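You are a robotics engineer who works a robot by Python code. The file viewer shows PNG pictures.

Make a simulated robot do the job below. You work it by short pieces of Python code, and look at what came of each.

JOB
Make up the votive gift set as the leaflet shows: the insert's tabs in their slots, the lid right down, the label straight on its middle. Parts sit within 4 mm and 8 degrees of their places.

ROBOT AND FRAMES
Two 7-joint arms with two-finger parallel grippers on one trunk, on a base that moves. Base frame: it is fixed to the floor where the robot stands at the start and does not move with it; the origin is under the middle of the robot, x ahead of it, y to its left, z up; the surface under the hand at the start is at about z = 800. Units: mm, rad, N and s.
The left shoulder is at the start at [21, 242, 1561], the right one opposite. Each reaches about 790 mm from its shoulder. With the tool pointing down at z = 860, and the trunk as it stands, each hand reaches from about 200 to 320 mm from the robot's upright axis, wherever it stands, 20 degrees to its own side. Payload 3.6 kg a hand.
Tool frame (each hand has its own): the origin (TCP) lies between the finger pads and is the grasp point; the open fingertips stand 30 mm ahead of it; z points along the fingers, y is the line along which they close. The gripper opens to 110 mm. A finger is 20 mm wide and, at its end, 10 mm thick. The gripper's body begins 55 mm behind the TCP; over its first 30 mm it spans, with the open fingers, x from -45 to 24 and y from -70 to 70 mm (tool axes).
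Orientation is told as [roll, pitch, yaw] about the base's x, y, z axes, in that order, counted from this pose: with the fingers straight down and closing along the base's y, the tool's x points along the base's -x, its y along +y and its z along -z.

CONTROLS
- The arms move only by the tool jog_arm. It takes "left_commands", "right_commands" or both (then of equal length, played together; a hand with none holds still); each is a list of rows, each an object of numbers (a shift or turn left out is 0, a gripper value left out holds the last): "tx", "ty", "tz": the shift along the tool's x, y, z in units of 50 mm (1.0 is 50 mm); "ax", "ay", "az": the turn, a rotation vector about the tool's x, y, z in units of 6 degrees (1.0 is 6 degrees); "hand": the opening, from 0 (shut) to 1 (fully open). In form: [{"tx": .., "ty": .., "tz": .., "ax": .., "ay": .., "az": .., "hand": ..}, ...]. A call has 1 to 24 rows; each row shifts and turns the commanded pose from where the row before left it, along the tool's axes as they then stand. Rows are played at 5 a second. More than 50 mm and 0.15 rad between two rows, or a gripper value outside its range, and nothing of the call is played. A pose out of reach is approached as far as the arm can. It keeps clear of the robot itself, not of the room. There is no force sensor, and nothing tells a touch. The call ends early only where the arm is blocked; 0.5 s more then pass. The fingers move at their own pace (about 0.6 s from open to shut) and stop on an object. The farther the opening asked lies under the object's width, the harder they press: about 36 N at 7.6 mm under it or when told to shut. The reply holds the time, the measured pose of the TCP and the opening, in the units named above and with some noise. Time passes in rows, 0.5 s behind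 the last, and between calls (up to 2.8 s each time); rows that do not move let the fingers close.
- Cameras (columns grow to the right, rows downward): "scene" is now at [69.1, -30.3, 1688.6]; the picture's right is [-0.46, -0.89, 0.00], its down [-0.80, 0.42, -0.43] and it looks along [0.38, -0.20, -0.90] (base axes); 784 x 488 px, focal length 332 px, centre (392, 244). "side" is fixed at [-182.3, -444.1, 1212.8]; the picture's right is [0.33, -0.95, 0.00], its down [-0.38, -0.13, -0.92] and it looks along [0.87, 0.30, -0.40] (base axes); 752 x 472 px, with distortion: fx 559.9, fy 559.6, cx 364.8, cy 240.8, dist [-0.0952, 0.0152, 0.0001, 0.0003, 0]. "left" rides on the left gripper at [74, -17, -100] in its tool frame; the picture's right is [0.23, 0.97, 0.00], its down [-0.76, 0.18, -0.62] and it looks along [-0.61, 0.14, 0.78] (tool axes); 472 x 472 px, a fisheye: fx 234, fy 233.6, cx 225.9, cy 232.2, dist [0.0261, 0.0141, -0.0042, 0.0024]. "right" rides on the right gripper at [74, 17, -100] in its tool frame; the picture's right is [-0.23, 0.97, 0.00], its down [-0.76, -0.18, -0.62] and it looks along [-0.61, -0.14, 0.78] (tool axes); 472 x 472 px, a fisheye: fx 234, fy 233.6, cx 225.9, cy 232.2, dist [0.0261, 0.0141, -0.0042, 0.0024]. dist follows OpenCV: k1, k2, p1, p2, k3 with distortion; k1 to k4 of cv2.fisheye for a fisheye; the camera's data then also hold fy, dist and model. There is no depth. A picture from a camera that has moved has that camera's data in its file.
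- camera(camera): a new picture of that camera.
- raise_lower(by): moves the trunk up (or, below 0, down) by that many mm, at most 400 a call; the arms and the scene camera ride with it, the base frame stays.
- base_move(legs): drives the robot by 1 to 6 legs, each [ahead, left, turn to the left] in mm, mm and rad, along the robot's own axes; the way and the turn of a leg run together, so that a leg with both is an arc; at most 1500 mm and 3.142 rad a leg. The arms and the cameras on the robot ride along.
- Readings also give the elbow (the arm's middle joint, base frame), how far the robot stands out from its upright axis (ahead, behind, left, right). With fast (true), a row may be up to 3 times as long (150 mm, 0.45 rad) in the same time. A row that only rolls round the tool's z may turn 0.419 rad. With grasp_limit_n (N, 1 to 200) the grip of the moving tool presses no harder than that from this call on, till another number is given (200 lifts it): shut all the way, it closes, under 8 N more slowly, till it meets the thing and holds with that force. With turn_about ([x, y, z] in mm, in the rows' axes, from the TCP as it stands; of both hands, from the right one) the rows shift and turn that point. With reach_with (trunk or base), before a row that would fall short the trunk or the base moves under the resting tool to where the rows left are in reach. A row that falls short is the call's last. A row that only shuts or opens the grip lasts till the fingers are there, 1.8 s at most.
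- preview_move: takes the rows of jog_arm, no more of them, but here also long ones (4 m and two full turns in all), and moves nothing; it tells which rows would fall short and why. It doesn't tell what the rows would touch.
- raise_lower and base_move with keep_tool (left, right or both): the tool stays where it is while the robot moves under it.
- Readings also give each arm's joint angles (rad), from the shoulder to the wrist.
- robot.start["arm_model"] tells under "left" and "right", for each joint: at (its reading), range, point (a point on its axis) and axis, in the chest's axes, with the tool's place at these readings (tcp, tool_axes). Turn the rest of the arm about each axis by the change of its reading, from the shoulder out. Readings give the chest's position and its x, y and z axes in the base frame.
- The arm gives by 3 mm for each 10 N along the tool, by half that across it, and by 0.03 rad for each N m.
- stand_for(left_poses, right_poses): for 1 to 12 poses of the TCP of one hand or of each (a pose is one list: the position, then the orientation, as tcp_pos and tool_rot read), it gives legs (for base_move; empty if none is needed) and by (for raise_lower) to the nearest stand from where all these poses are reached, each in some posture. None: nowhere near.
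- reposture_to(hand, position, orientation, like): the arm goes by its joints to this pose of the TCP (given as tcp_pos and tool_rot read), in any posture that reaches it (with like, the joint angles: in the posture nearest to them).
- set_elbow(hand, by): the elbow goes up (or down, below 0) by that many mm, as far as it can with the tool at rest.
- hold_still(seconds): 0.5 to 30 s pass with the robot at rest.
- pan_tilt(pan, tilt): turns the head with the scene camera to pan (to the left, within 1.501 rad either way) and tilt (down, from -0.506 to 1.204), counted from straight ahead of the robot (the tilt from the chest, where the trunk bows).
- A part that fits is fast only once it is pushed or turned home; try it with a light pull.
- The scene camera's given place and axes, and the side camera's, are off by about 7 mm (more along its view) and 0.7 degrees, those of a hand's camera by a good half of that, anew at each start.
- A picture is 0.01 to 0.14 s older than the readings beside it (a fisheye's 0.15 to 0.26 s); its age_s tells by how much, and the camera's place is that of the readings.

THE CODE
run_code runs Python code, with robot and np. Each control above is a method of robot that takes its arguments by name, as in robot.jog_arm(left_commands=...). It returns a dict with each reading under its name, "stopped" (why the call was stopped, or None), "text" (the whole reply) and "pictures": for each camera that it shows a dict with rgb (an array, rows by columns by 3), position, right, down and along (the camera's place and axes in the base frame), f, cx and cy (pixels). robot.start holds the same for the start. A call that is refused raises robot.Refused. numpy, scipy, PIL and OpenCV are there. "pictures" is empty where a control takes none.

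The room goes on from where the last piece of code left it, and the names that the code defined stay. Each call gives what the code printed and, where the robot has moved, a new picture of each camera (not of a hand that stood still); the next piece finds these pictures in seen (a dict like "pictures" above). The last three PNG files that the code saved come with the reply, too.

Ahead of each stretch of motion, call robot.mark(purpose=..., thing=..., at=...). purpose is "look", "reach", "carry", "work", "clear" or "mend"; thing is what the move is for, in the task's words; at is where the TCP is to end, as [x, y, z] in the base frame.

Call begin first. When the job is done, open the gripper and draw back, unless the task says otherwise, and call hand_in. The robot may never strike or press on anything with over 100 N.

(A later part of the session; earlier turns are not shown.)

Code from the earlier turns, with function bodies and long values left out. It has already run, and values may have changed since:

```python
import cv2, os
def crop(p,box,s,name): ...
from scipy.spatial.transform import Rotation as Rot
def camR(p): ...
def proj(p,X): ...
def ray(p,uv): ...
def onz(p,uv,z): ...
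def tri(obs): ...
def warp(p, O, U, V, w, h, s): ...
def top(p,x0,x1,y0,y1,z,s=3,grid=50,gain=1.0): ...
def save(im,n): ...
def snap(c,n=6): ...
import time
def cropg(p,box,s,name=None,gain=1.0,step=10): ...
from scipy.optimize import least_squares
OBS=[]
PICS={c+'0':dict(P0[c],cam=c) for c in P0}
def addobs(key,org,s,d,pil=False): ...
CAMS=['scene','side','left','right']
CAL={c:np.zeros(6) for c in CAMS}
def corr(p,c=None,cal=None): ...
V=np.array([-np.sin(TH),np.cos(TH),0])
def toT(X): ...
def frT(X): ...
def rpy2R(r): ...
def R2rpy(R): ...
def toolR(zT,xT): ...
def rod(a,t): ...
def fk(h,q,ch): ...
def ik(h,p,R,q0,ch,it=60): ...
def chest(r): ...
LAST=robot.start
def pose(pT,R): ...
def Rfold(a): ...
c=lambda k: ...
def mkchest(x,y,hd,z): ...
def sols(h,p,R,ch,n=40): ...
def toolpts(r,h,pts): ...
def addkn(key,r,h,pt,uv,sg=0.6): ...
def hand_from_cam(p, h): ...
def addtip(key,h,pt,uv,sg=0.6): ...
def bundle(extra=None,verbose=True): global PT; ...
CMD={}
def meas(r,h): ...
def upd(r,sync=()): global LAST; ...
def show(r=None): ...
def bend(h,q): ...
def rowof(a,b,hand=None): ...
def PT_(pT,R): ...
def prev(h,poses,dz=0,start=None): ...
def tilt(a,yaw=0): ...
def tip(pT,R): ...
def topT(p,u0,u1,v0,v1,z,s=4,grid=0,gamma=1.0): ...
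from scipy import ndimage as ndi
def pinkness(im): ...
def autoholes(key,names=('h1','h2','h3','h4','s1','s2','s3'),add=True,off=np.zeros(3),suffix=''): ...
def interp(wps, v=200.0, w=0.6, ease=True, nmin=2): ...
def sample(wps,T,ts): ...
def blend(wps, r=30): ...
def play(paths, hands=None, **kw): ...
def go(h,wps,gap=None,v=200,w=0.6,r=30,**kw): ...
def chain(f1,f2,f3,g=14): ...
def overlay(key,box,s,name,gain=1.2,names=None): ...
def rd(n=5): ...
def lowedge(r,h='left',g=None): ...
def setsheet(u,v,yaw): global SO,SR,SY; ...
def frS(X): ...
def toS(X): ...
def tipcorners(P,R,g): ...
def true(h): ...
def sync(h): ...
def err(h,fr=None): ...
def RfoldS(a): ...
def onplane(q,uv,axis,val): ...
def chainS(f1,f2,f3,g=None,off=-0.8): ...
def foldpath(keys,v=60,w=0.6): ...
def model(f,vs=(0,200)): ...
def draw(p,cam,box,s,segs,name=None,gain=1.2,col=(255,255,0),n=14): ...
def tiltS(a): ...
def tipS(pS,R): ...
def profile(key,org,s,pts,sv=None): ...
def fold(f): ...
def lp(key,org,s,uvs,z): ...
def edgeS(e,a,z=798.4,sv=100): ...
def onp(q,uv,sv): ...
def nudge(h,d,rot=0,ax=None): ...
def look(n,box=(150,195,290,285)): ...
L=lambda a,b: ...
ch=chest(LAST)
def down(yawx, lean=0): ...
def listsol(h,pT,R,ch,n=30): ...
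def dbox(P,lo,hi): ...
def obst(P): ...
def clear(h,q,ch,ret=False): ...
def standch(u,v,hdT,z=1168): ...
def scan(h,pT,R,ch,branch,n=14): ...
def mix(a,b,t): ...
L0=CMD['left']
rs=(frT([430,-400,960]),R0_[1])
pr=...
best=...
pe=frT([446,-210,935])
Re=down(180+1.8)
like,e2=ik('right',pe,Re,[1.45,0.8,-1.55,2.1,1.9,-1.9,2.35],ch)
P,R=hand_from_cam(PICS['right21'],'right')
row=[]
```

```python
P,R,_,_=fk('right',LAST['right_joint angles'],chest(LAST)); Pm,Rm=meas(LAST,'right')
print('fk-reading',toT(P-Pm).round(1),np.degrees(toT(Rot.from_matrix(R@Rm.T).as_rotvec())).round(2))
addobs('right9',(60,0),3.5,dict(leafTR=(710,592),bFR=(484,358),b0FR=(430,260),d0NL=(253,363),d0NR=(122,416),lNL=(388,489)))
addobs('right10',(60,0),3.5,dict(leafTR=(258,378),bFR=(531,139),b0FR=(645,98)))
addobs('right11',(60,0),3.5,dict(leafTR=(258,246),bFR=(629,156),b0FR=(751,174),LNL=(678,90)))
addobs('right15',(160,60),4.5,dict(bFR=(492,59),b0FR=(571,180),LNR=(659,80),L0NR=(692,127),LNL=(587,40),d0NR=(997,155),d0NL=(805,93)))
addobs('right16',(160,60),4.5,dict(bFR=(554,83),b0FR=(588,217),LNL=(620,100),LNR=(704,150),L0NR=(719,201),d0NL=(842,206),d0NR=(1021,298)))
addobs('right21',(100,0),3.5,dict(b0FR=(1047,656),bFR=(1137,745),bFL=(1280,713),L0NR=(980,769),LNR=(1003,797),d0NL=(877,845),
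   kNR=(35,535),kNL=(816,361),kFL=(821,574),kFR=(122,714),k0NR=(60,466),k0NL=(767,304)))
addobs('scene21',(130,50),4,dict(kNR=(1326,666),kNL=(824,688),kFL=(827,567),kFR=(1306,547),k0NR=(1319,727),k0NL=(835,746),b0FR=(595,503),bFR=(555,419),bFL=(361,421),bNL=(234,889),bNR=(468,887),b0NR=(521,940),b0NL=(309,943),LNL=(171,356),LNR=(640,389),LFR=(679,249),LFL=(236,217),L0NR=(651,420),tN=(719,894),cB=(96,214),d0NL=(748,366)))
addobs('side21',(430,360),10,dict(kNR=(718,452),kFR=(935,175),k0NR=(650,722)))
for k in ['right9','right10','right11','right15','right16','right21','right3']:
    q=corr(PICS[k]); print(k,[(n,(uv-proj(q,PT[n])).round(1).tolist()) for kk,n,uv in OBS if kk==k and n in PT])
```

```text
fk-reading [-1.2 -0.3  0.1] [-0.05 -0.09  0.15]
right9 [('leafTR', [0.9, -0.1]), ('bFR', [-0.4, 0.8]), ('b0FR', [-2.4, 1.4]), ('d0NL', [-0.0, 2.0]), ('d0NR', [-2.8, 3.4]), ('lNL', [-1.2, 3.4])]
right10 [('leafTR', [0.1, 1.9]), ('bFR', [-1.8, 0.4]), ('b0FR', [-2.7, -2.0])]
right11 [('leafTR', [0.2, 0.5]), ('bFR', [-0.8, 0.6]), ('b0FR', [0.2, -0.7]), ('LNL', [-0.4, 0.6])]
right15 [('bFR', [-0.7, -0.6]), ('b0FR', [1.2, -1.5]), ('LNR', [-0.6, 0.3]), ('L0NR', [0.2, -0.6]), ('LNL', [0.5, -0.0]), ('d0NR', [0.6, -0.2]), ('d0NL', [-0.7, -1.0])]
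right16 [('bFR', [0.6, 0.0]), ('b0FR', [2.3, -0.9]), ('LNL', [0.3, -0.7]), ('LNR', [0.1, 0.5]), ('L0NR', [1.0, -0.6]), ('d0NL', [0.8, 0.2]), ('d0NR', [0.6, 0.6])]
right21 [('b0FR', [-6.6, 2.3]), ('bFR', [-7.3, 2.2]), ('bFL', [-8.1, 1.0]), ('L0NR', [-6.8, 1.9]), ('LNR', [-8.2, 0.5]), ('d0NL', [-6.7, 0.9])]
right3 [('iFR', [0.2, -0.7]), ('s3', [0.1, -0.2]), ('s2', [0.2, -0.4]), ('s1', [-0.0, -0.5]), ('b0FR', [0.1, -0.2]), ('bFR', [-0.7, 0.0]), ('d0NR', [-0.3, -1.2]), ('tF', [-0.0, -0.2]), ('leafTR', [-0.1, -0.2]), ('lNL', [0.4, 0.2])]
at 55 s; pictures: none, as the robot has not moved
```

```python
chH=mkchest(-66.8,-217.6,0.143,1524.5); chL=chest(LAST)
QQ={'right0':([0.094,0.08,0.375,1.667,2.386,2.232,1.972],chest(robot.start)),'right1':([0.086,0.166,0.307,1.77,2.346,2.435,1.929],chH),'right2':([0.225,0.932,-0.49,1.023,-0.813,1.583,2.19],chH),
'right3':([0.213,1.141,-0.639,1.25,-0.471,1.482,2.019],chL),'right9':([-0.175,1.122,-0.192,1.754,-0.51,1.079,0.951],chL),'right10':([-0.483,0.77,0.159,1.944,-0.983,1.171,-0.52],chL),
'right11':([-0.443,0.7,0.173,1.908,-1.077,1.229,-0.934],chL),'right15':([-0.305,0.613,0.171,1.756,-1.232,1.386,-1.805],chL),'right16':([-0.318,0.567,0.171,1.728,-1.269,1.417,-2.168],chL),'right21':(LAST['right_joint angles'],chL)}
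EXT=[('scene21','right21',[10,15.7,30],(367+22.5,129+51.5)),('scene21','right21',[10,-15.7,30],(367+44.5,129+50.5)),('side21','right21',[10,15.7,30],(405+16.2,258+43.2)),('side21','right21',[10,-15.7,30],(405+40.3,258+51.5)),
('side0','right0',[10,56,30],(400+157/6,976/6)),('side0','right0',[10,-56,30],(400+872/6,1048/6))]
TIPS=[('right0',[10,-56,30],(139.5,202)),('right0',[-10,-56,30],(150.8,225.8)),('right0',[10,56,30],(322,164.3)),('right0',[-10,56,30],(322.3,193.5)),('right3',[10,-13.2,30],(203.8,186.6)),('right3',[10,13.2,30],(249,176.4)),
('right21',[10,-15.7,30],(100+349/3.5,656/3.5)),('right21',[10,15.7,30],(100+539/3.5,619/3.5)),('right21',[-10,-15.7,30],(100+381/3.5,748/3.5)),
('left0',[10,-55.9,30],(137.5,174.5)),('left0',[-10,-55.9,30],(136.4,200.7)),('left0',[10,55.9,30],(308.5,211.2)),('left0',[-10,55.9,30],(297.5,232.5)),('left3',[10,-28.55,30],(180.5,182.5)),('left3',[10,28.55,30],(270.75,202))]
DQ=np.zeros(7); PN={}
def twist(q,ch,dq):
    P,R,pts,axs=fk('right',q,ch); return (np.cross(axs,P-pts).T@dq, axs.T@dq)
def moved(p,c,dp,dw):
    Q=Rot.from_rotvec(dw).as_matrix(); q=dict(p); q['position']=c+dp+Q@(np.array(p['position'])-c)
    for k in ['right','down','along']: q[k]=Q@np.array(p[k])
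    return q
def bundle2(sq=0.008,verbose=True):
    global PT,DQ
    names=sorted({n for _,n,_ in OBS if sum(1 for o in OBS if o[1]==n)>1})
    X0=[PT[n] if n in PT else tri([(corr(PICS[k]),uv) for k,m,uv in OBS if m==n])[0] for n in names]
    keys=[k for k in PICS if any(o[0]==k for o in OBS)]; nk=[k for k in keys if PICS[k]['cam']!='side']
    by={k:(np.array([names.index(n) for kk,n,uv in OBS if kk==k and n in names]),np.array([uv for kk,n,uv in OBS if kk==k and n in names])) for k in keys}
    HP={k:hand_from_cam(PICS[k],PICS[k]['cam']) for k in keys if PICS[k]['cam'] in('left','right')}
    JJ={}
    for k in QQ:
        P,R,pts,axs=fk('right',*QQ[k]); JJ[k]=np.vstack([np.cross(axs,P-pts).T,axs.T])
    x0=np.concatenate([np.concatenate([CAL[c] for c in CAMS]),DQ,np.zeros(6*len(nk)),np.ravel(X0)]); o=31+6*len(nk)
    def f(x,pr=False):
        X=x[o:].reshape(-1,3); r=[]; cams={}; tw={}; mount={}
        for k in keys:
            c=PICS[k]['cam']; ci=CAMS.index(c); q=mount[k]=corr(PICS[k],cal=x[6*ci:6*ci+6])
            if k in nk:
                t=x[31+6*nk.index(k):][:6].copy(); r.append(t/np.array([.8,.8,.8,.0022,.0022,.0022])/(1.6 if c=='left' else 1))
                if k in JJ: t=t+JJ[k]@x[24:31]
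                tw[k]=t; q=moved(q,HP[k][0] if k in HP else q['position'],t[:3],t[3:])
            cams[k]=q; e=proj(q,X[by[k][0]])-by[k][1]; r.append((e/0.4).ravel())
            if pr: print(k,len(e),np.sqrt((e**2).mean()).round(2),'' if k not in tw else (toT(tw[k][:3]).round(1),np.degrees(toT(tw[k][3:])).round(2)))
        for kc,kh,pt,uv in EXT:
            P,R=HP[kh]; t=tw[kh]; e=proj(cams[kc],P+t[:3]+Rot.from_rotvec(t[3:]).apply(R@pt))-uv; r.append(e/0.6)
            if pr: print('ext',kc,e.round(1))
        for k,pt,uv in TIPS:
            e=proj(mount[k],HP[k][0]+HP[k][1]@pt)-uv; r.append(e/0.7)
            if pr: print('tip',k,e.round(1))
        for ci,c in enumerate(CAMS):
            sp,sa=(5,0.008) if ci<2 else (3,0.005)
            r.append(x[6*ci:6*ci+3]/(sp*np.array([1,1,2.5]))); r.append(x[6*ci+3:6*ci+6]/sa)
        r.append(x[24:31]/sq); D=dict(zip(names,X))
        r.append(np.array([D[n][2]-801.6 for n in names if n[0] in 'ihs' and len(n)<=3])/0.4)
        r.append(np.array([D[n][2]-800 for n in names if n[:2] in('b0','d0','L0')])/0.6)
        if pr: globals()['CAMFIT']=cams
        return np.concatenate(r)
    s=least_squares(f,x0,loss='soft_l1',x_scale='jac',max_nfev=25)
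    for ci,c in enumerate(CAMS): CAL[c]=s.x[6*ci:6*ci+6]
    DQ=s.x[24:31]; PT=dict(zip(names,s.x[o:].reshape(-1,3))); f(s.x,True)
    for c in CAMS: print(c,CAL[c][:3].round(1),np.degrees(CAL[c][3:]).round(2))
    print('DQ deg',np.degrees(DQ).round(2),'cost',s.cost)
t0=time.time(); bundle2(); print(time.time()-t0)
for n in PT:
    if n[0] not in 'ihs': print(n,toT(PT[n]).round(1))
```

```text
scene0 27 0.25 (array([ 0.2,  0. , -0.3]), array([ 0.03, -0.01,  0.  ]))
side0 33 0.23 
left0 24 0.24 (array([ 0. , -0.1, -0.2]), array([ 0.01, -0.15, -0.07]))
right0 24 0.34 (array([-0.5, -0.1, -0. ]), array([-0.08,  0.13, -0.07]))
scene1 4 0.04 (array([-0., -0., -0.]), array([-0.01,  0.01,  0.  ]))
left1 7 0.21 (array([ 0.1,  0.1, -0.4]), array([ 0.05, -0.01,  0.  ]))
right1 4 0.25 (array([-0.2,  0.2, -0.6]), array([-0.02, -0.04, -0.09]))
right2 3 0.07 (array([-0.4,  0.5, -1. ]), array([-0.05, -0.01,  0.01]))
left2 4 0.03 (array([-0.3, -0.2, -0.1]), array([-0.04,  0.07, -0.  ]))
scene3 22 0.26 (array([-0.1, -0.2,  0.1]), array([-0.01, -0.  , -0.01]))
left3 24 0.25 (array([-1. , -0.9,  1. ]), array([-0.04, -0.02, -0.02]))
right3 10 0.51 (array([ 0.7, -0.5, -0.6]), array([ 0.02, -0.05,  0.  ]))
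right9 6 0.53 (array([-1.6,  2.6, -1.1]), array([-0.02,  0.22, -0.09]))
right10 3 0.51 (array([-0.6, -0.1, -0.8]), array([-0.2 ,  0.44, -0.09]))
right11 4 0.19 (array([ 0.1, -0.3, -0.6]), array([-0.06, -0.07, -0.19]))
right15 7 0.37 (array([-0.4, -0.1, -1. ]), array([-0.03,  0.01, -0.1 ]))
right16 7 0.37 (array([-0.8, -0.2, -0.2]), array([-0.05, -0.02, -0.02]))
right21 12 0.36 (array([-0.9,  2.5, -0.1]), array([1.32, 0.32, 0.66]))
scene21 21 0.22 (array([-0.1,  0.2,  0.2]), array([-0.04, -0.02, -0.03]))
side21 3 0.25 
ext scene21 [-0.9 -0.1]
ext scene21 [-0.8  0.3]
ext side21 [-1.5 -0.1]
ext side21 [-0.6  0.7]
ext side0 [0.1 0.2]
ext side0 [-0.3  0.1]
tip right0 [-0.9 -0.2]
tip right0 [0.3 0.7]
tip right0 [-0.3  0.1]
tip right0 [-0.2  0.5]
tip right3 [-0.1 -0.4]
tip right3 [-0.2  0.5]
tip right21 [-0.2 -0.3]
tip right21 [-0.8 -0.8]
tip right21 [-0.1  1. ]
tip left0 [-0.   0.1]
tip left0 [0.3 1.1]
tip left0 [ 0.1 -0.7]
tip left0 [-0.6  0.7]
tip left3 [ 0.2 -0.2]
tip left3 [ 0.1 -0.7]
scene [-0.8  0.8  3.5] [0.15 0.87 0.47]
side [-1.7  0.2 -1. ] [-0.04 -0.06 -0.33]
left [ 2.9 -5.1  1.3] [-0.16 -0.14 -0.39]
right [-2.4 -1.3 11.5] [-0.25 -0.24  0.03]
DQ deg [-0.08 -0.14  0.07  0.03 -0.12 -0.05  0.01] cost 142.9099968308656
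41.82475519180298
L0NR [573.4 -15.7 800.3]
LFL [682.6 191.4 821.1]
LFR [659.  -25.3 823. ]
LNL [595.3 200.4 820. ]
LNR [571.7 -16.5 821.8]
b0FR [526.    4.7 800.1]
b0NL [318.7  86.8 799.5]
b0NR [318.5   6.3 799.9]
bFL [525.4  83.  855.5]
bFR [526.5   5.1 855.1]
bNL [319.5  85.9 854.4]
bNR [318.5   5.4 855.7]
cA [593.9 297.2 840.5]
cB [662.6 240.6 840.6]
d0NL [603.3 -58.9 802.3]
d0NR [ 601.3 -174.8  801.1]
k0NL [ 399.8 -110.6  800.9]
k0NR [ 406.  -310.3  802.8]
kFL [ 470.9 -106.7  826.7]
kFR [ 475.3 -307.5  830.4]
kNL [ 411.8 -109.2  828. ]
kNR [ 417.3 -309.6  831.3]
lFL [639.5 -92.1 876.2]
lFR [ 638.5 -143.   875.6]
lNL [569.3 -90.1 874.6]
lNR [ 567.5 -141.4  874.8]
leafTR [ 477.6  102.9 1063.4]
tF [ 649.4 -235.7  841.6]
tN [321.6 -78.  840.3]
at 55 s; pictures: none, as the robot has not moved
```

```python
upd(robot.hold_still(seconds=0.5)); show(); err('right')
for c_ in ['right','scene','side']: PICS[c_+'22']=dict(snap(c_,6),cam=c_)
print(PICS['right22']['age_s'])
overlay('right22',(100,0,472,310),3.5,'b.png',names=['bFR','b0FR','bFL','d0NL','LNR','L0NR','kNR','kNL','kFR','kFL','k0NL','k0NR'])
```

```text
t 55.8 stopped None base [-64.8, -213.0, 0.143] chest [-10.4, -209.5, 1167.9]
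left [201.6 298.4 877.7] z [ 0.167  0.055 -0.984] x [-0.926 -0.334 -0.176] gap 55.3  err [ 1.6 -1.6 -2.3] rot [-0.2 -0.2 -0.2] 
    q [0.752, 1.363, -0.831, 2.101, 1.669, -1.559, 1.03] elbow [-118.  320. 1108.]
right [ 446.2 -210.3  935. ] z [ 0.  0. -1.] x [-0.999 -0.036  0.   ] gap 29.4  err [ 0.2 -0.3  0. ] rot [0.  0.  0.2] 
    q [1.58, 0.855, -1.532, 2.19, 2.051, -1.904, 2.384] elbow [ 486. -498. 1129.]
right true T [ 445.9 -210.9  935.2] err [-0.1 -0.9  0.2] rot [ 0.01 -0.05  0.08]
0.194
at 56 s; pictures: scene, side, b.png
```

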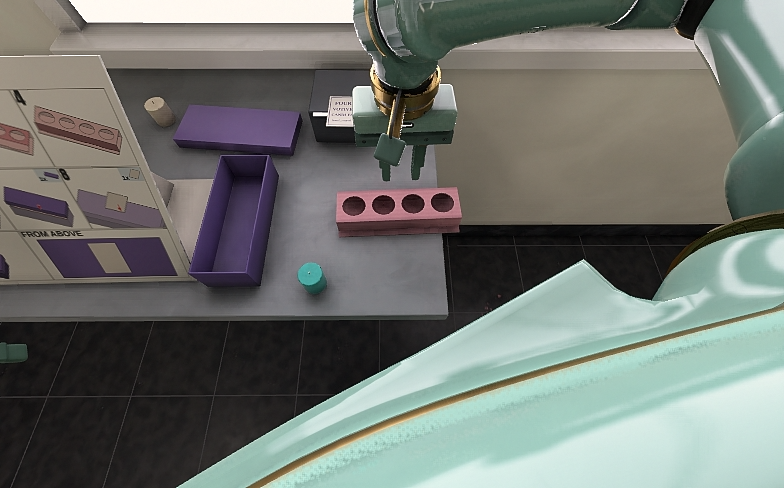

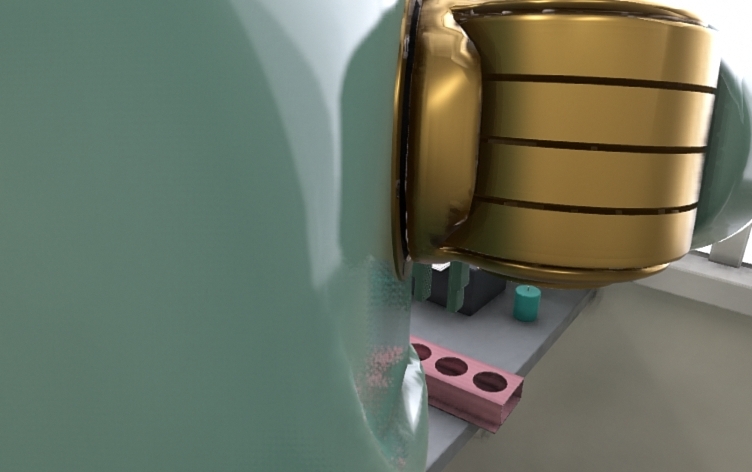

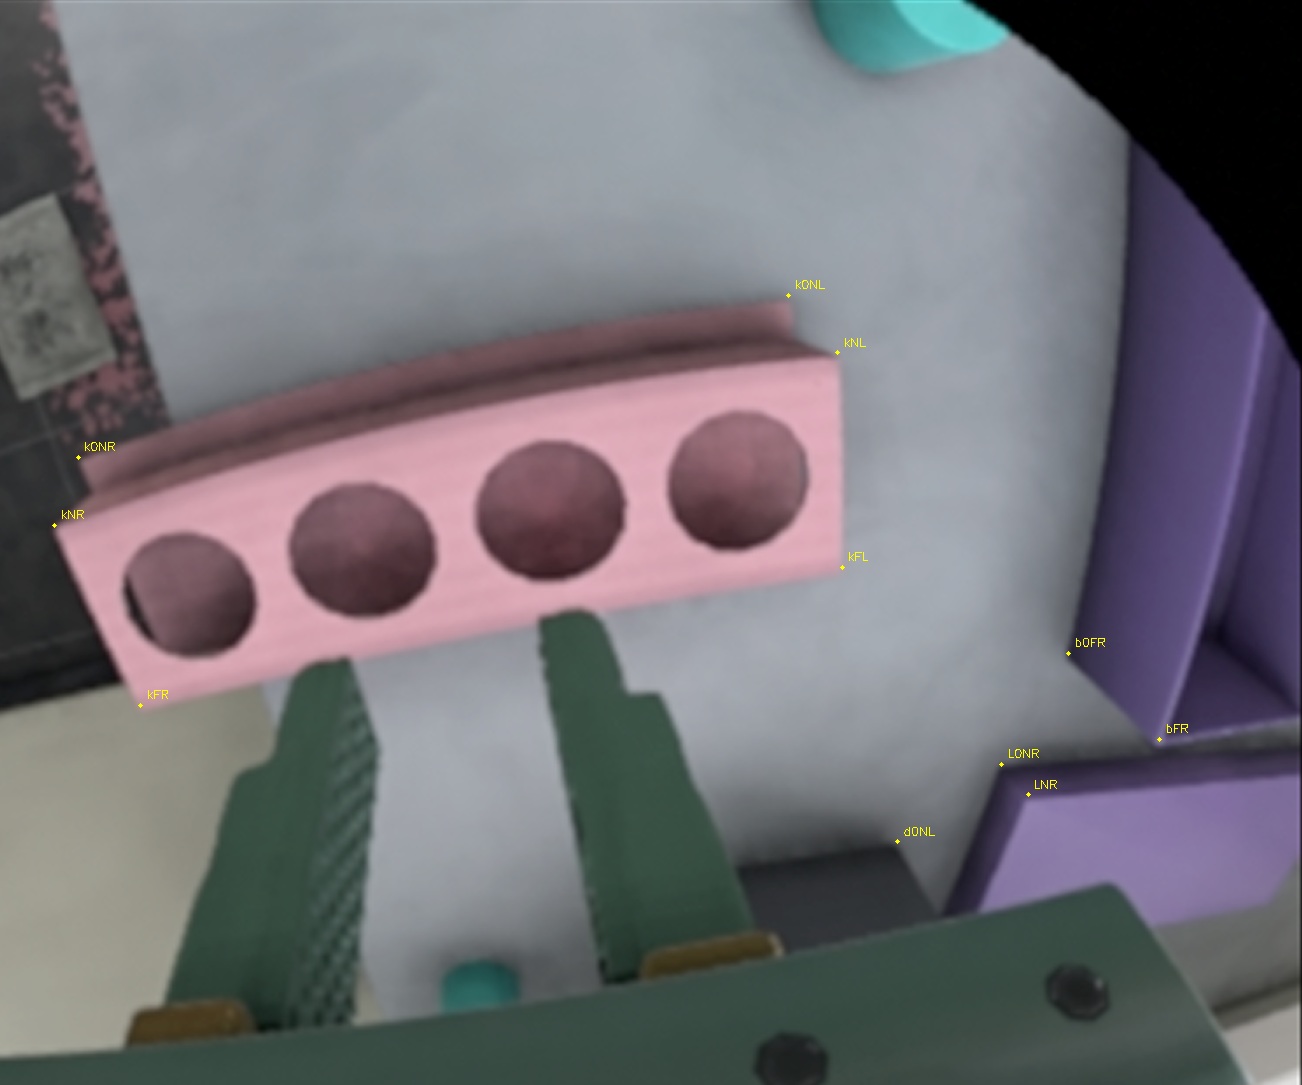

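```python
OBS[:]=[o for o in OBS if o[0] not in('right21','right9','right10')]
addobs('right22',(100,0),3.5,dict(kNR=(54,529),kNL=(838,358),kFL=(843,572),kFR=(138,711),k0NR=(81,460),k0NL=(789,300),b0FR=(1069,655),bFR=(1160,744),L0NR=(1001,769),LNR=(1026,797),d0NL=(896,846)))
QQ={}; EXT=EXT[4:]; TIPS=[(('right22' if k=='right21' else k),a,b) for k,a,b in TIPS]
import io,contextlib
buf=io.StringIO()
with contextlib.redirect_stdout(buf): bundle2()
print('\n'.join(l for l in buf.getvalue().split('\n') if not l.startswith('tip')))
for n in PT:
    if n[0] in 'kbL': print(n,toT(PT[n]).round(1))
def darkholes(q,cs,z,s=4,hw=24):
    out=[]
    for c0 in cs:
        im=topT(q,c0[0]-hw,c0[0]+hw,c0[1]-hw,c0[1]+hw,z,s).astype(float).sum(-1)
        # radial edge search and circle fit
        ang=np.linspace(0,2*np.pi,72,endpoint=False); rr=np.arange(13,23.5,0.125); c=np.array([hw,hw],float)
        for it in range(2):
            g=ndi.map_coordinates(ndi.gaussian_filter(im,1.5),[(c[0]+np.outer(np.cos(ang),rr))*s,(c[1]+np.outer(np.sin(ang),rr))*s],order=1,mode='nearest')
            d=np.gradient(g,axis=1); e=rr[d.argmax(1)]; pts=c+e[:,None]*np.stack([np.cos(ang),np.sin(ang)],1)
            so=least_squares(lambda x:np.linalg.norm(pts-x[:2],axis=1)-x[2],[c[0],c[1],18.5],loss='cauchy',f_scale=0.3); c=so.x[:2]
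        out.append([c0[0]+hw-c[0],c0[1]+hw-c[1],2*so.x[2]])
    return np.array(out)
cs=[(442.5,-136.5),(444,-184.5),(445.5,-232.5),(447,-280.5)]
for z in [829,831]:
    for k in ['right22','scene22']: print(k,z,darkholes(corr(PICS[k]),cs,z).round(1).tolist())
    print('side',darkholes(corr(PICS['side22']),cs[2:],z).round(1).tolist())
save(topT(corr(PICS['scene22']),300,545,-20,110,855.2,5.5,10,1.4),'a.png')
save(topT(corr(PICS['left1']),300,545,-20,110,855.2,5.5,10,1.4),'b.png')
```

```text
scene0 27 0.24 (array([ 0.2, -0. , -0.2]), array([ 0.02, -0.01, -0.01]))
side0 33 0.22 
left0 24 0.23 (array([0.2, 0.3, 0.5]), array([-0.  , -0.11, -0.06]))
right0 24 0.32 (array([ 0. , -0. ,  0.2]), array([-0.01,  0.12, -0.  ]))
scene1 4 0.04 (array([ 0., -0., -0.]), array([-0.02,  0.  , -0.01]))
left1 7 0.2 (array([ 0.2,  0.2, -0.2]), array([ 0.05, -0.04,  0.03]))
right1 4 0.25 (array([ 0.5,  0.2, -0. ]), array([ 0.02, -0.08, -0.02]))
right2 3 0.06 (array([-0.1, -0.1, -0.1]), array([-0.03,  0.01,  0.01]))
left2 4 0.03 (array([-0.2, -0.1, -0.1]), array([-0.03,  0.05, -0.  ]))
scene3 22 0.26 (array([-0.1, -0.2,  0.1]), array([ 0.  ,  0.01, -0.  ]))
left3 24 0.24 (array([-0.9, -0.6,  1.2]), array([-0.01,  0.  , -0.  ]))
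right3 10 0.47 (array([ 0.7, -0.4, -0.3]), array([-0.01, -0.02, -0.05]))
right11 4 0.12 (array([ 0.2, -0.1, -0.3]), array([-0.04,  0.01, -0.08]))
right15 7 0.43 (array([-0.2, -0. , -0.9]), array([-0.03,  0.04,  0.  ]))
right16 7 0.36 (array([-0.6, -0.2, -0. ]), array([-0.06,  0.01,  0.07]))
scene21 21 0.21 (array([-0.1,  0.3,  0.2]), array([-0.02, -0.01, -0.02]))
side21 3 0.26 
right22 11 0.23 (array([-0.5,  1. , -0.9]), array([0.01, 0.02, 0.09]))
ext side0 [0.1 0.1]
ext side0 [-0.4  0. ]
scene [-0.1  0.1  3.3] [0.11 0.78 0.42]
side [-0.4 -0.2 -1.2] [-0.05 -0.19 -0.28]
left [ 2.7 -5.   1.2] [-0.16 -0.06 -0.37]
right [-2.6 -1.  11.7] [-0.16 -0.2   0.  ]
DQ deg [-0.  0. -0. -0. -0. -0.  0.] cost 100.28529285548686

L0NR [573.3 -15.  800.5]
LFL [682.3 192.6 821.3]
LFR [658.9 -24.4 823.1]
LNL [595.  201.4 820.4]
LNR [571.5 -15.7 822. ]
b0FR [525.6   5.3 800.2]
b0NL [318.5  87.4 799.6]
b0NR [318.4   6.9 800. ]
bFL [524.9  83.6 856.2]
bFR [526.4   5.7 855.4]
bNL [319.2  86.3 854.9]
bNR [318.4   5.8 856. ]
k0NL [ 400.4 -109.7  800.5]
k0NR [ 406.9 -309.5  801.6]
kFL [ 470.7 -106.2  827.6]
kFR [ 476.1 -307.2  830.2]
kNL [ 412.4 -108.4  827.7]
kNR [ 418.  -308.9  830.5]
right22 829 [[442.9, -137.0, 37.4], [444.4, -185.5, 37.3], [445.9, -233.7, 37.3], [447.4, -281.9, 37.1]]
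scene22 829 [[442.2, -135.2, 37.4], [443.8, -183.4, 37.5], [445.5, -231.5, 37.4], [447.1, -279.8, 37.5]]
side [[446.5, -231.1, 37.2], [448.1, -279.4, 37.2]]
right22 831 [[442.3, -137.7, 37.1], [443.7, -185.6, 36.9], [445.2, -233.3, 36.9], [446.7, -281.1, 36.7]]
scene22 831 [[440.9, -135.4, 37.2], [442.6, -183.4, 37.3], [444.2, -231.4, 37.2], [445.8, -279.4, 37.4]]
side [[444.0, -232.5, 37.1], [445.6, -280.4, 37.0]]
at 56 s; pictures: a.png, b.png
```

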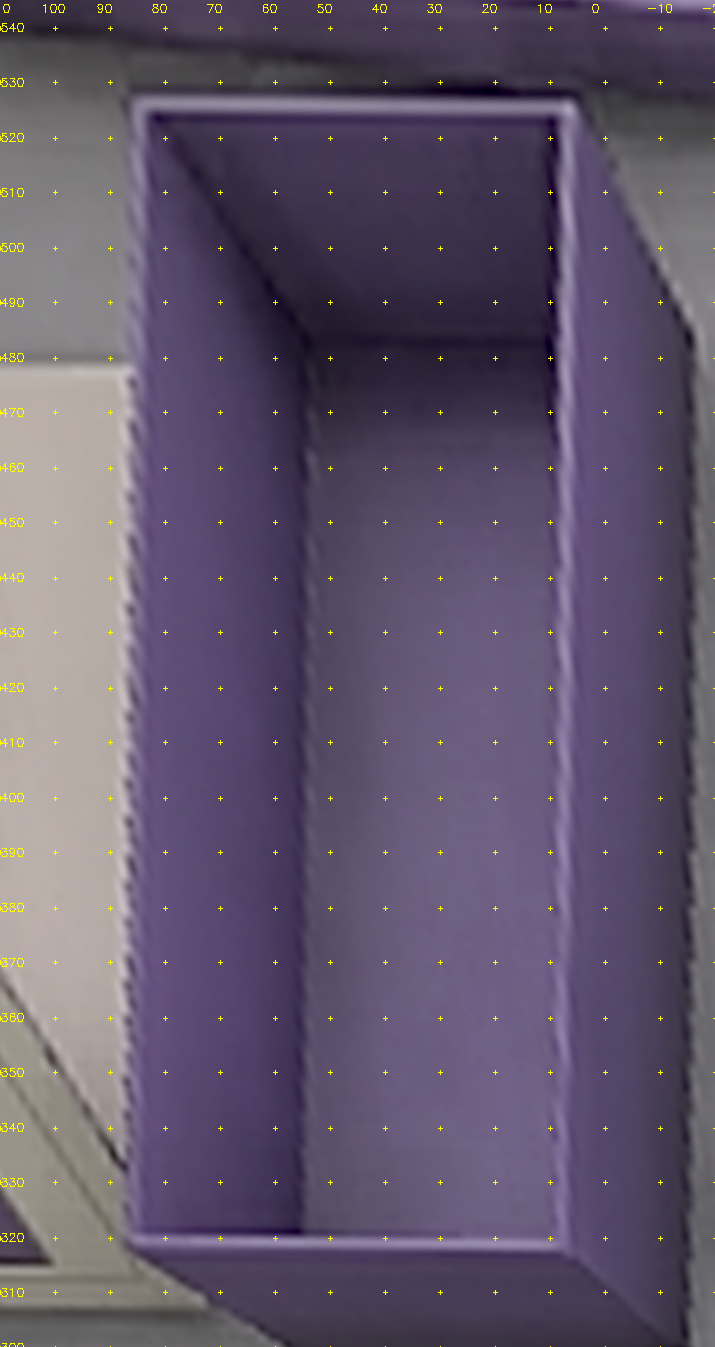

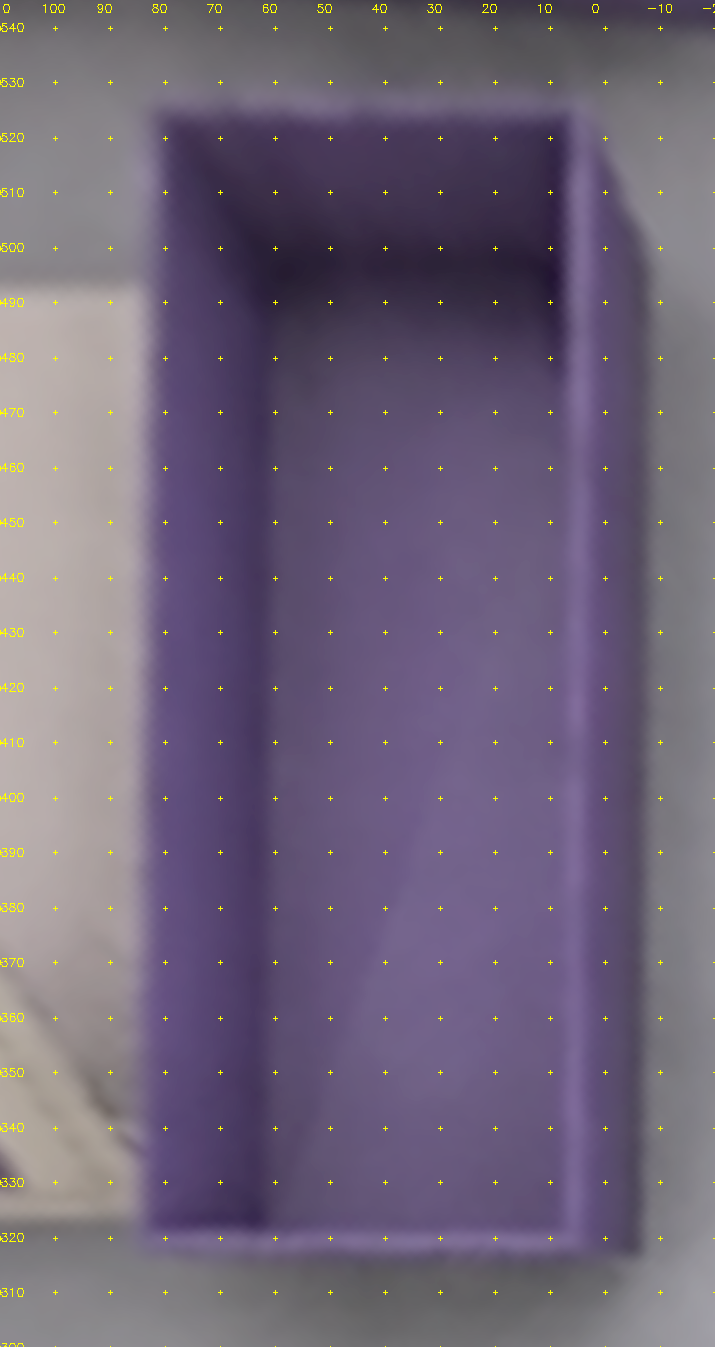

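```python
def go(h,wps,gap=None,v=200,w=0.6,r=30,settle=0,**kw):
    wps=[CMD[h]]+list(wps)
    if len(wps)>2 and r: wps=blend(wps,r)
    ps=interp(wps,v,w); ps+= [ps[-1]]*settle
    return play({h:ps},{h:gap},**kw)
def route(h,wps,v=200,w=0.6,r=30):
    wps=[CMD[h]]+list(wps)
    if len(wps)>2 and r: wps=blend(wps,r)
    return interp(wps,v,w)
def check(h,ps,q0=None):
    q=np.array(LAST[h+'_joint angles'] if q0 is None else q0); cl=[]; ch=chest(LAST)
    for p in ps:
        q,e=ik(h,p[0],p[1],q,ch); cl.append(clear(h,q,ch))
    idx=np.unique(np.linspace(0,len(ps)-1,min(24,len(ps))).round().astype(int))
    t=prev(h,[ps[i] for i in idx]); print(len(ps),'rows;',t,'; min clear',min(cl),'end',cl[-1],q.round(2)); return 'every row' in t
Rg=down(180+1.85,12); gp=frT([444.9,-208.6,829])
Gi=(gp-15*Rg[:,2],Rg)
Rb=down(-90-0.2,12); gb=frT([422.5,51.4,831.3])
Bi=(gb-15*Rb[:,2],Rb)
up=lambda P,d:(P[0]+np.array([0,0,d]),P[1])
ps=route('right',[(gp-50*Rg[:,2],Rg),Gi],110,0.6,15)
ok=check('right',ps)
print(prev('right',[Gi,up(Gi,70),mix(up(Gi,70),up(Bi,65),0.5),up(Bi,65),Bi,(Bi[0]-39*V,Rb)]))
if ok:
    play({'right':ps},{'right':36})
    play({'right':[Gi]},{'right':0},grasp_limit_n=14); show(); err('right')
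```

```text
6 rows; every row is in reach ; min clear (92, 'table') end (92, 'table') [ 1.35  0.8  -1.64  2.21  1.53 -1.85  2.49]
every row is in reach
t 58.8 stopped None base [-64.8, -213.0, 0.145] chest [-10.5, -209.5, 1167.9]
left [201.5 298.5 877.7] z [ 0.167  0.055 -0.984] x [-0.926 -0.334 -0.176] gap 55.3  err [ 1.5 -1.5 -2.3] rot [-0.2 -0.2 -0.2] 
    q [0.752, 1.363, -0.831, 2.101, 1.669, -1.559, 1.03] elbow [-118.  320. 1108.]
right [ 442.4 -207.1  843.6] z [ 0.21   0.006 -0.978] x [-0.977 -0.029 -0.21 ] gap 15.2  err [ 0.7  1.6 -0.1] rot [ 0.  -0.1 -0.2] 
    q [1.363, 0.794, -1.655, 2.211, 1.532, -1.843, 2.499] elbow [ 478. -485. 1072.]
right true T [ 440.7 -208.   843.9] err [-1.   0.7  0.2] rot [ 0.    0.02 -0.29]
at 59 s; pictures: scene, right, side
```

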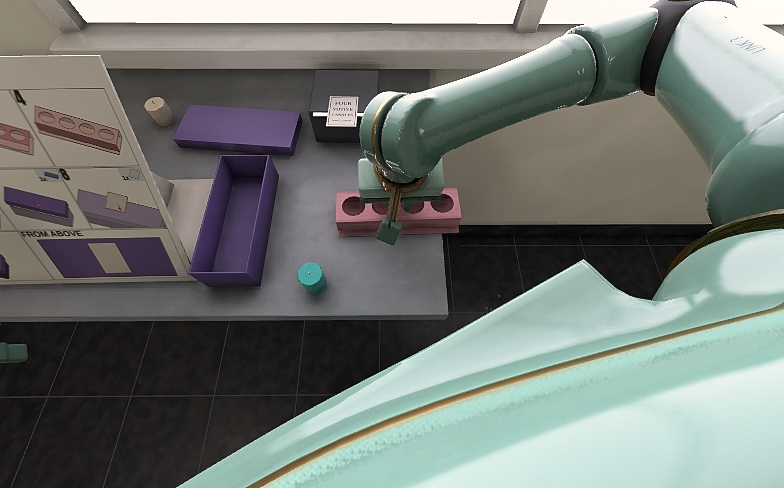

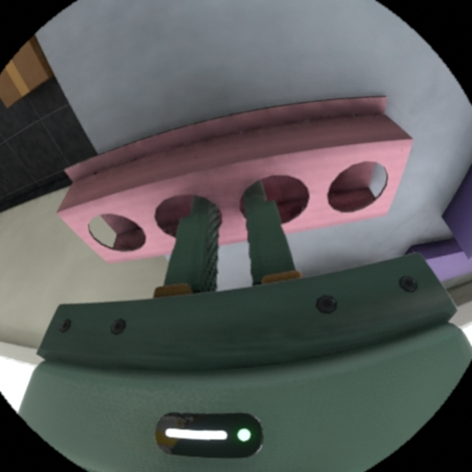

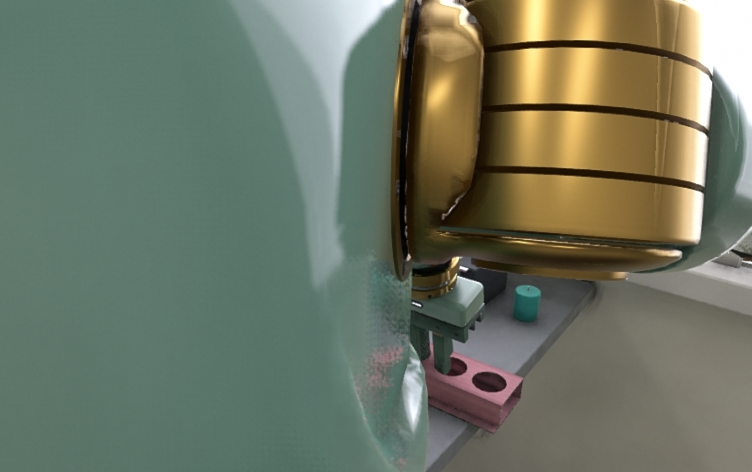

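```python
PICS['right23']=dict(snap('right',4),cam='right')
A=up(Gi,70); B=up(Bi,62)
M=(mix(A,B,0.55)[0]+np.array([0,0,6]),mix(A,B,0.8)[1])
ps=route('right',[up(Gi,45),(mix(A,B,0.12)[0]+[0,0,4],mix(A,B,0.12)[1]),M,B],170,0.62,30)
# swept corners of the insert
Tl=Gi[1].T; cor=np.array([frT([444.9,-208.6,0])+Rot.from_euler('z',np.radians(1.85)).apply(frT([a,b,0]))+[0,0,z] for a in(-41,29.5) for b in(-100,100) for z in(800,830)]); corT=(cor-Gi[0])@Gi[1]
for p in ps: X=toT(p[0]+corT@p[1].T); print(X.min(0).round(),X.max(0).round())
if check('right',ps):
    robot.mark(purpose='carry',thing='the insert (into the box)',at=Bi[0].round().tolist())
    play({'right':ps+[ps[-1]]}); show(); err('right')
    for c_ in ['right','scene']: PICS[c_+'24']=dict(snap(c_,6),cam=c_)
    cropg(PICS['right24'],(30,50,450,320),3.5,'a.png',1.3)
```

```text
[ 401. -310.  816.] [ 478. -108.  846.]
[ 397. -305.  848.] [ 481. -101.  878.]
[ 385. -290.  866.] [490. -80. 896.]
[ 373. -277.  871.] [500. -65. 901.]
[ 363. -263.  873.] [508. -52. 903.]
[ 353. -249.  873.] [516. -41. 903.]
[ 345. -234.  873.] [523. -32. 903.]
[ 338. -217.  873.] [528. -25. 903.]
[ 333. -199.  873.] [532. -18. 903.]
[ 328. -179.  873.] [535. -13. 903.]
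[ 325. -156.  873.] [536.  -7. 903.]
[ 324. -129.  872.] [536.   2. 902.]
[323. -91. 870.] [533.  21. 900.]
[322. -51. 868.] [530.  45. 898.]
[322. -10. 865.] [525.  69. 895.]
[322.  10. 864.] [523.  81. 894.]
16 rows; every row is in reach ; min clear (22, 'leaf') end (22, 'leaf') [ 1.4   0.11 -1.36  1.47  1.74 -1.81  0.77]
t 63.0 stopped None base [-64.8, -213.0, 0.145] chest [-10.4, -209.9, 1168.9]
left [201.6 298.6 877.6] z [ 0.167  0.055 -0.984] x [-0.926 -0.334 -0.176] gap 55.3  err [ 1.6 -1.4 -2.4] rot [-0.2 -0.2 -0.2] 
    q [0.749, 1.36, -0.833, 2.098, 1.663, -1.557, 1.028] elbow [-117.  320. 1102.]
right [420.9  49.1 907.3] z [ 0.005  0.209 -0.978] x [-0.008 -0.978 -0.209] gap 14.9  err [-1.5  0.8 -0.7] rot [ 0.1 -0.2 -0.3] 
    q [1.403, 0.117, -1.374, 1.478, 1.737, -1.791, 0.777] elbow [ 457. -279. 1072.]
right true T [423.3  48.8 908. ] err [ 0.8  0.5 -0. ] rot [-0.07 -0.15 -0.45]
at 63 s; pictures: scene, right, side, a.png
```

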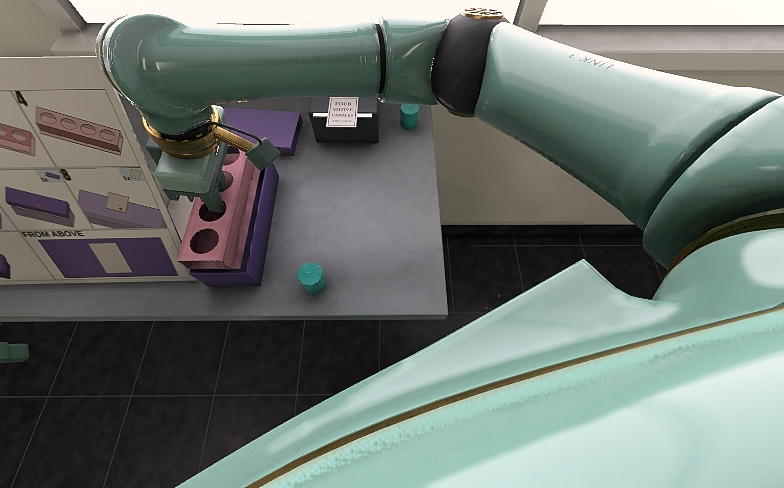

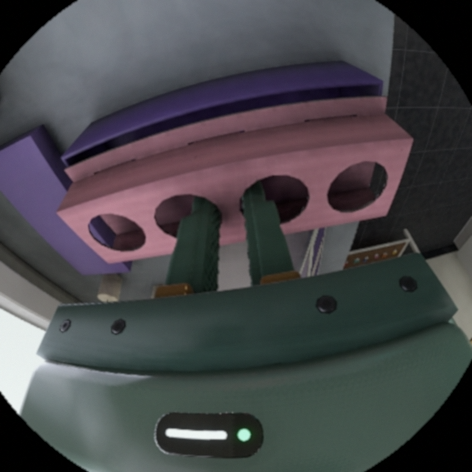

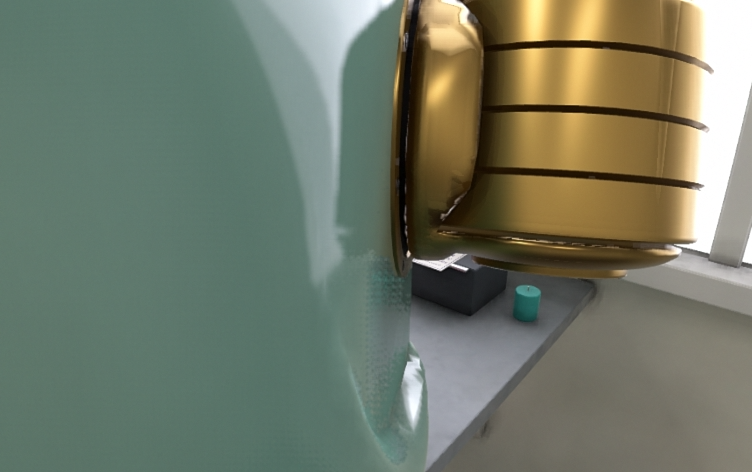

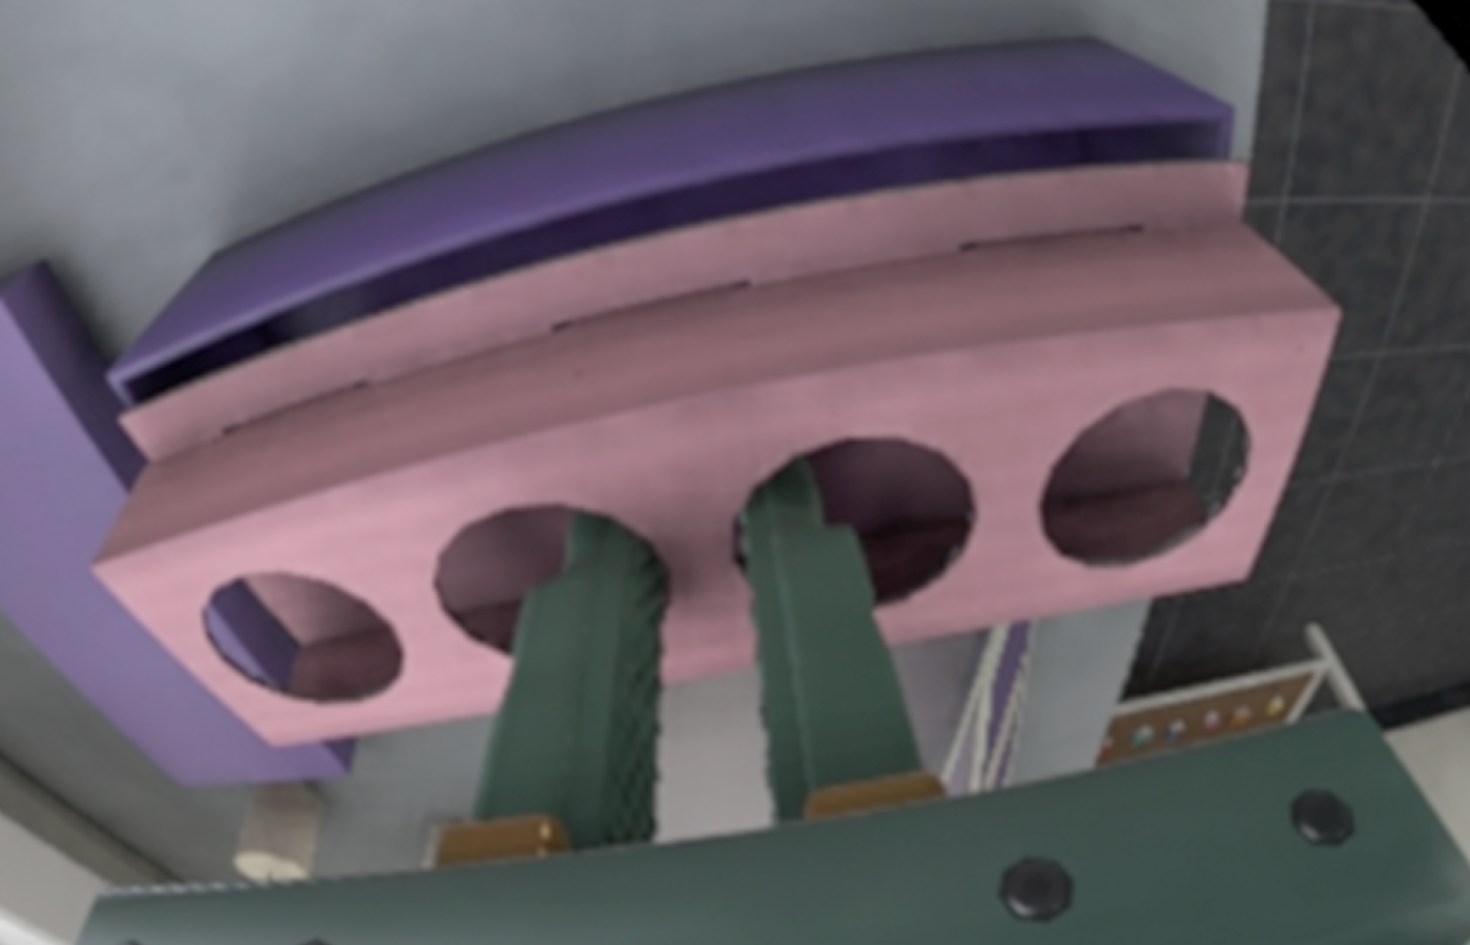

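```python
def pnp(obs,model,c0,yaw0,tiltsig=0.05,zsig=None):
    # obs: list of (cam, index, uv); model pts in object frame (T-like axes); returns centre(T), rotvec deg(T)
    def f(x):
        Rm=Rot.from_rotvec([x[3],x[4],0]).as_matrix()@Rot.from_euler('z',x[5]).as_matrix()
        r=[(proj(q,frT(x[:3]+Rm@np.array(model[i],float)))-uv)/0.4 for q,i,uv in obs]; r.append(x[3:5]/tiltsig)
        if zsig: r.append([(x[2]-c0[2])/zsig])
        return np.concatenate(r)
    s=least_squares(f,list(c0)+[0,0,np.radians(yaw0)],loss='soft_l1'); print('pnp',s.x[:3].round(1),'tilt',np.degrees(s.x[3:5]).round(2),'yaw',np.degrees(s.x[5]).round(2),'res',(s.fun[:2*len(obs)]*0.4).round(1)); return s.x
q=corr(PICS['right24']); C=lambda a,b:np.array([30+a/3.5,50+b/3.5])
# insert, origin footprint centre at its underside; lip toward -v
mi=[(100,-35,1.6),(-100,-35,1.6),(100,-23.6,30),(-100,-23.6,30),(100,35,30),(-100,35,30)]
xi=pnp([(q,i,C(*uv)) for i,uv in enumerate([(119,416),(1247,163),(94,568),(1341,309),(273,747),(1247,578)])],mi,[422.5,45.7,864],0)
mb=[(104.7,-40.4,55.5),(-104.7,-40.4,55.5),(102.4,-38.1,55.5),(-102.4,-38.1,55.5),(104.7,-40.4,0),(-104.7,-40.4,0)]
xb=pnp([(q,i,C(*uv)) for i,uv in enumerate([(107,375),(1232,106),(122,385),(1218,121),(214,254),(1092,36)])],mb,[422.5,45.7,800],0,0.003,0.7)
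def boxsegs(c,yaw,a,b,zs):
    Rm=Rot.from_euler('z',yaw).as_matrix(); P=lambda x,y,z:frT(np.array([c[0],c[1],0])+Rm@np.array([x,y,0])+[0,0,z]); out=[]
    for z in zs: out+=[(P(a,b,z),P(a,-b,z)),(P(a,-b,z),P(-a,-b,z)),(P(-a,-b,z),P(-a,b,z)),(P(-a,b,z),P(a,b,z))]
    return out
draw(PICS['scene24'],'scene',(160,140,300,300),7,boxsegs(xi,xi[5],100,35,[xi[2]+1])+boxsegs([422.5,45.7],-0.0035,104.7,40.4,[855.5]),'a.png',1.4)
```

```text
pnp [422.9  46.  863.7] tilt [-0.18 -0.27] yaw -0.81 res [ 0.1  0.1  0.7 -0.3 -0.5 -0.5 -0.4  0.1  0.4  0.4 -0.2  0. ]
pnp [424.9  46.1 799.3] tilt [0.   0.06] yaw -0.29 res [ 0.2  0.6 -0.1  0.2 -0.1 -0.8  0.4 -0.4 -0.3  0.1 -0.1  0.1]
at 63 s; pictures: a.png
```

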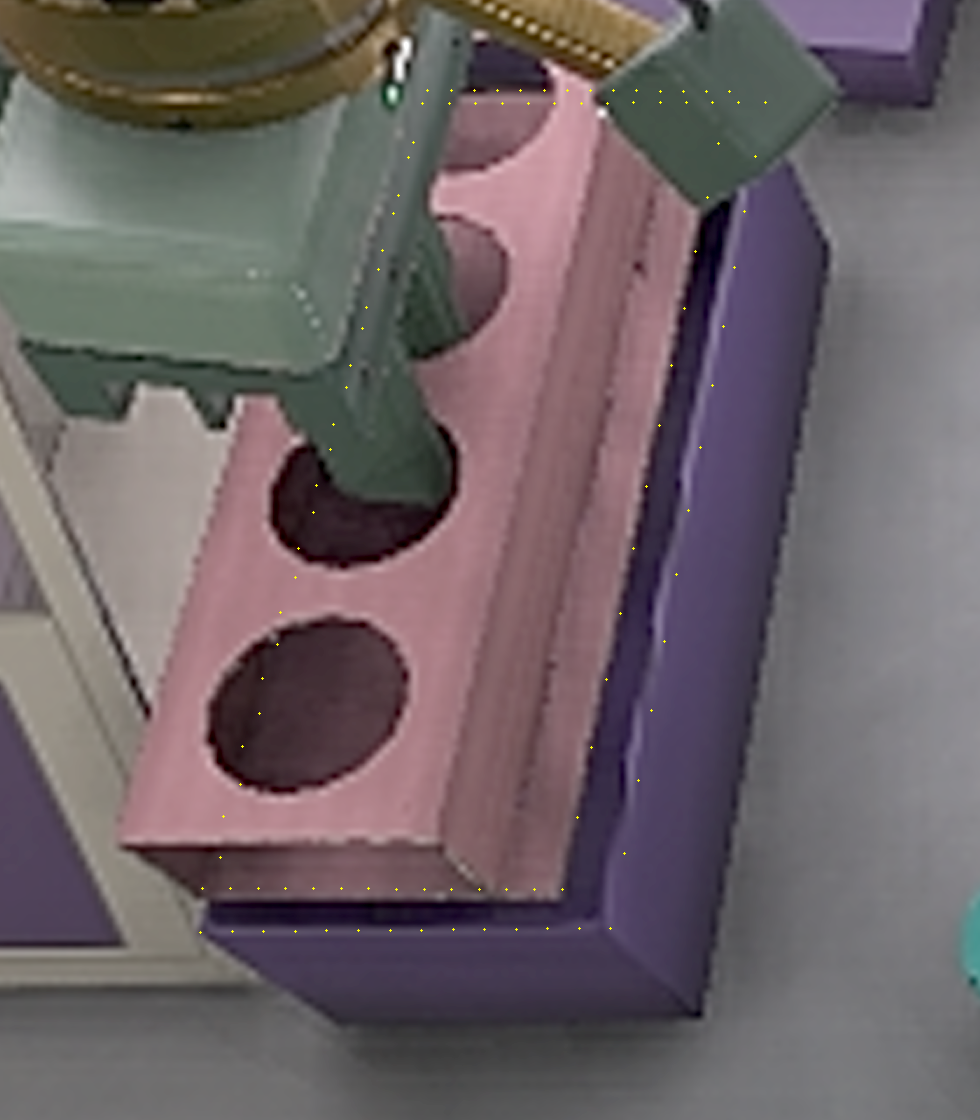

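```python
def adj(P,d,yaw=0,about=None):
    Q=Rot.from_euler('z',np.radians(yaw)).as_matrix(); c=P[0] if about is None else about
    return (c+Q@(P[0]-c)+frT(d),Q@P[1])
H0=CMD['right']
ps=[adj(H0,[1.4,0,-1.5],0.35),adj(H0,[2,0.1,-5],0.5),adj(H0,[2,0.1,-12],0.5),adj(H0,[2,0.1,-24],0.5),adj(H0,[2,0.1,-38],0.5),adj(H0,[2,0.1,-50],0.5),adj(H0,[2,0.1,-58],0.5),adj(H0,[2,0.1,-62],0.5),adj(H0,[2,0.1,-64.5],0.5)]
play({'right':ps+[ps[-1]]}); show(); err('right')
for c_ in ['right','scene']: PICS[c_+'25']=dict(snap(c_,6),cam=c_)
cropg(PICS['right25'],(0,50,470,320),3.2,'a.png',1.4)
cropg(PICS['scene25'],(160,140,300,300),7,'b.png',1.4)
```

```text
t 65.3 stopped None base [-64.8, -213.1, 0.143] chest [-10.8, -209.3, 1169.4]
left [201.3 298.2 877.7] z [ 0.167  0.055 -0.984] x [-0.926 -0.334 -0.176] gap 55.3  err [ 1.3 -1.8 -2.3] rot [-0.2 -0.2 -0.2] 
    q [0.749, 1.36, -0.833, 2.098, 1.663, -1.555, 1.028] elbow [-115.  320. 1105.]
right [424.7  47.4 846.6] z [-0.001  0.208 -0.978] x [ 0.001 -0.978 -0.208] gap 14.8  err [ 0.2 -1.   3.1] rot [ 0.   0.1 -0.2] 
    q [1.288, 0.106, -1.396, 1.396, 1.588, -1.676, 0.653] elbow [ 441. -283. 1036.]
right true T [425.6  47.9 847.5] err [ 1.1 -0.5  4. ] rot [-0.03 -0.04 -0.39]
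at 65 s; pictures: scene, right, side, a.png, b.png
```

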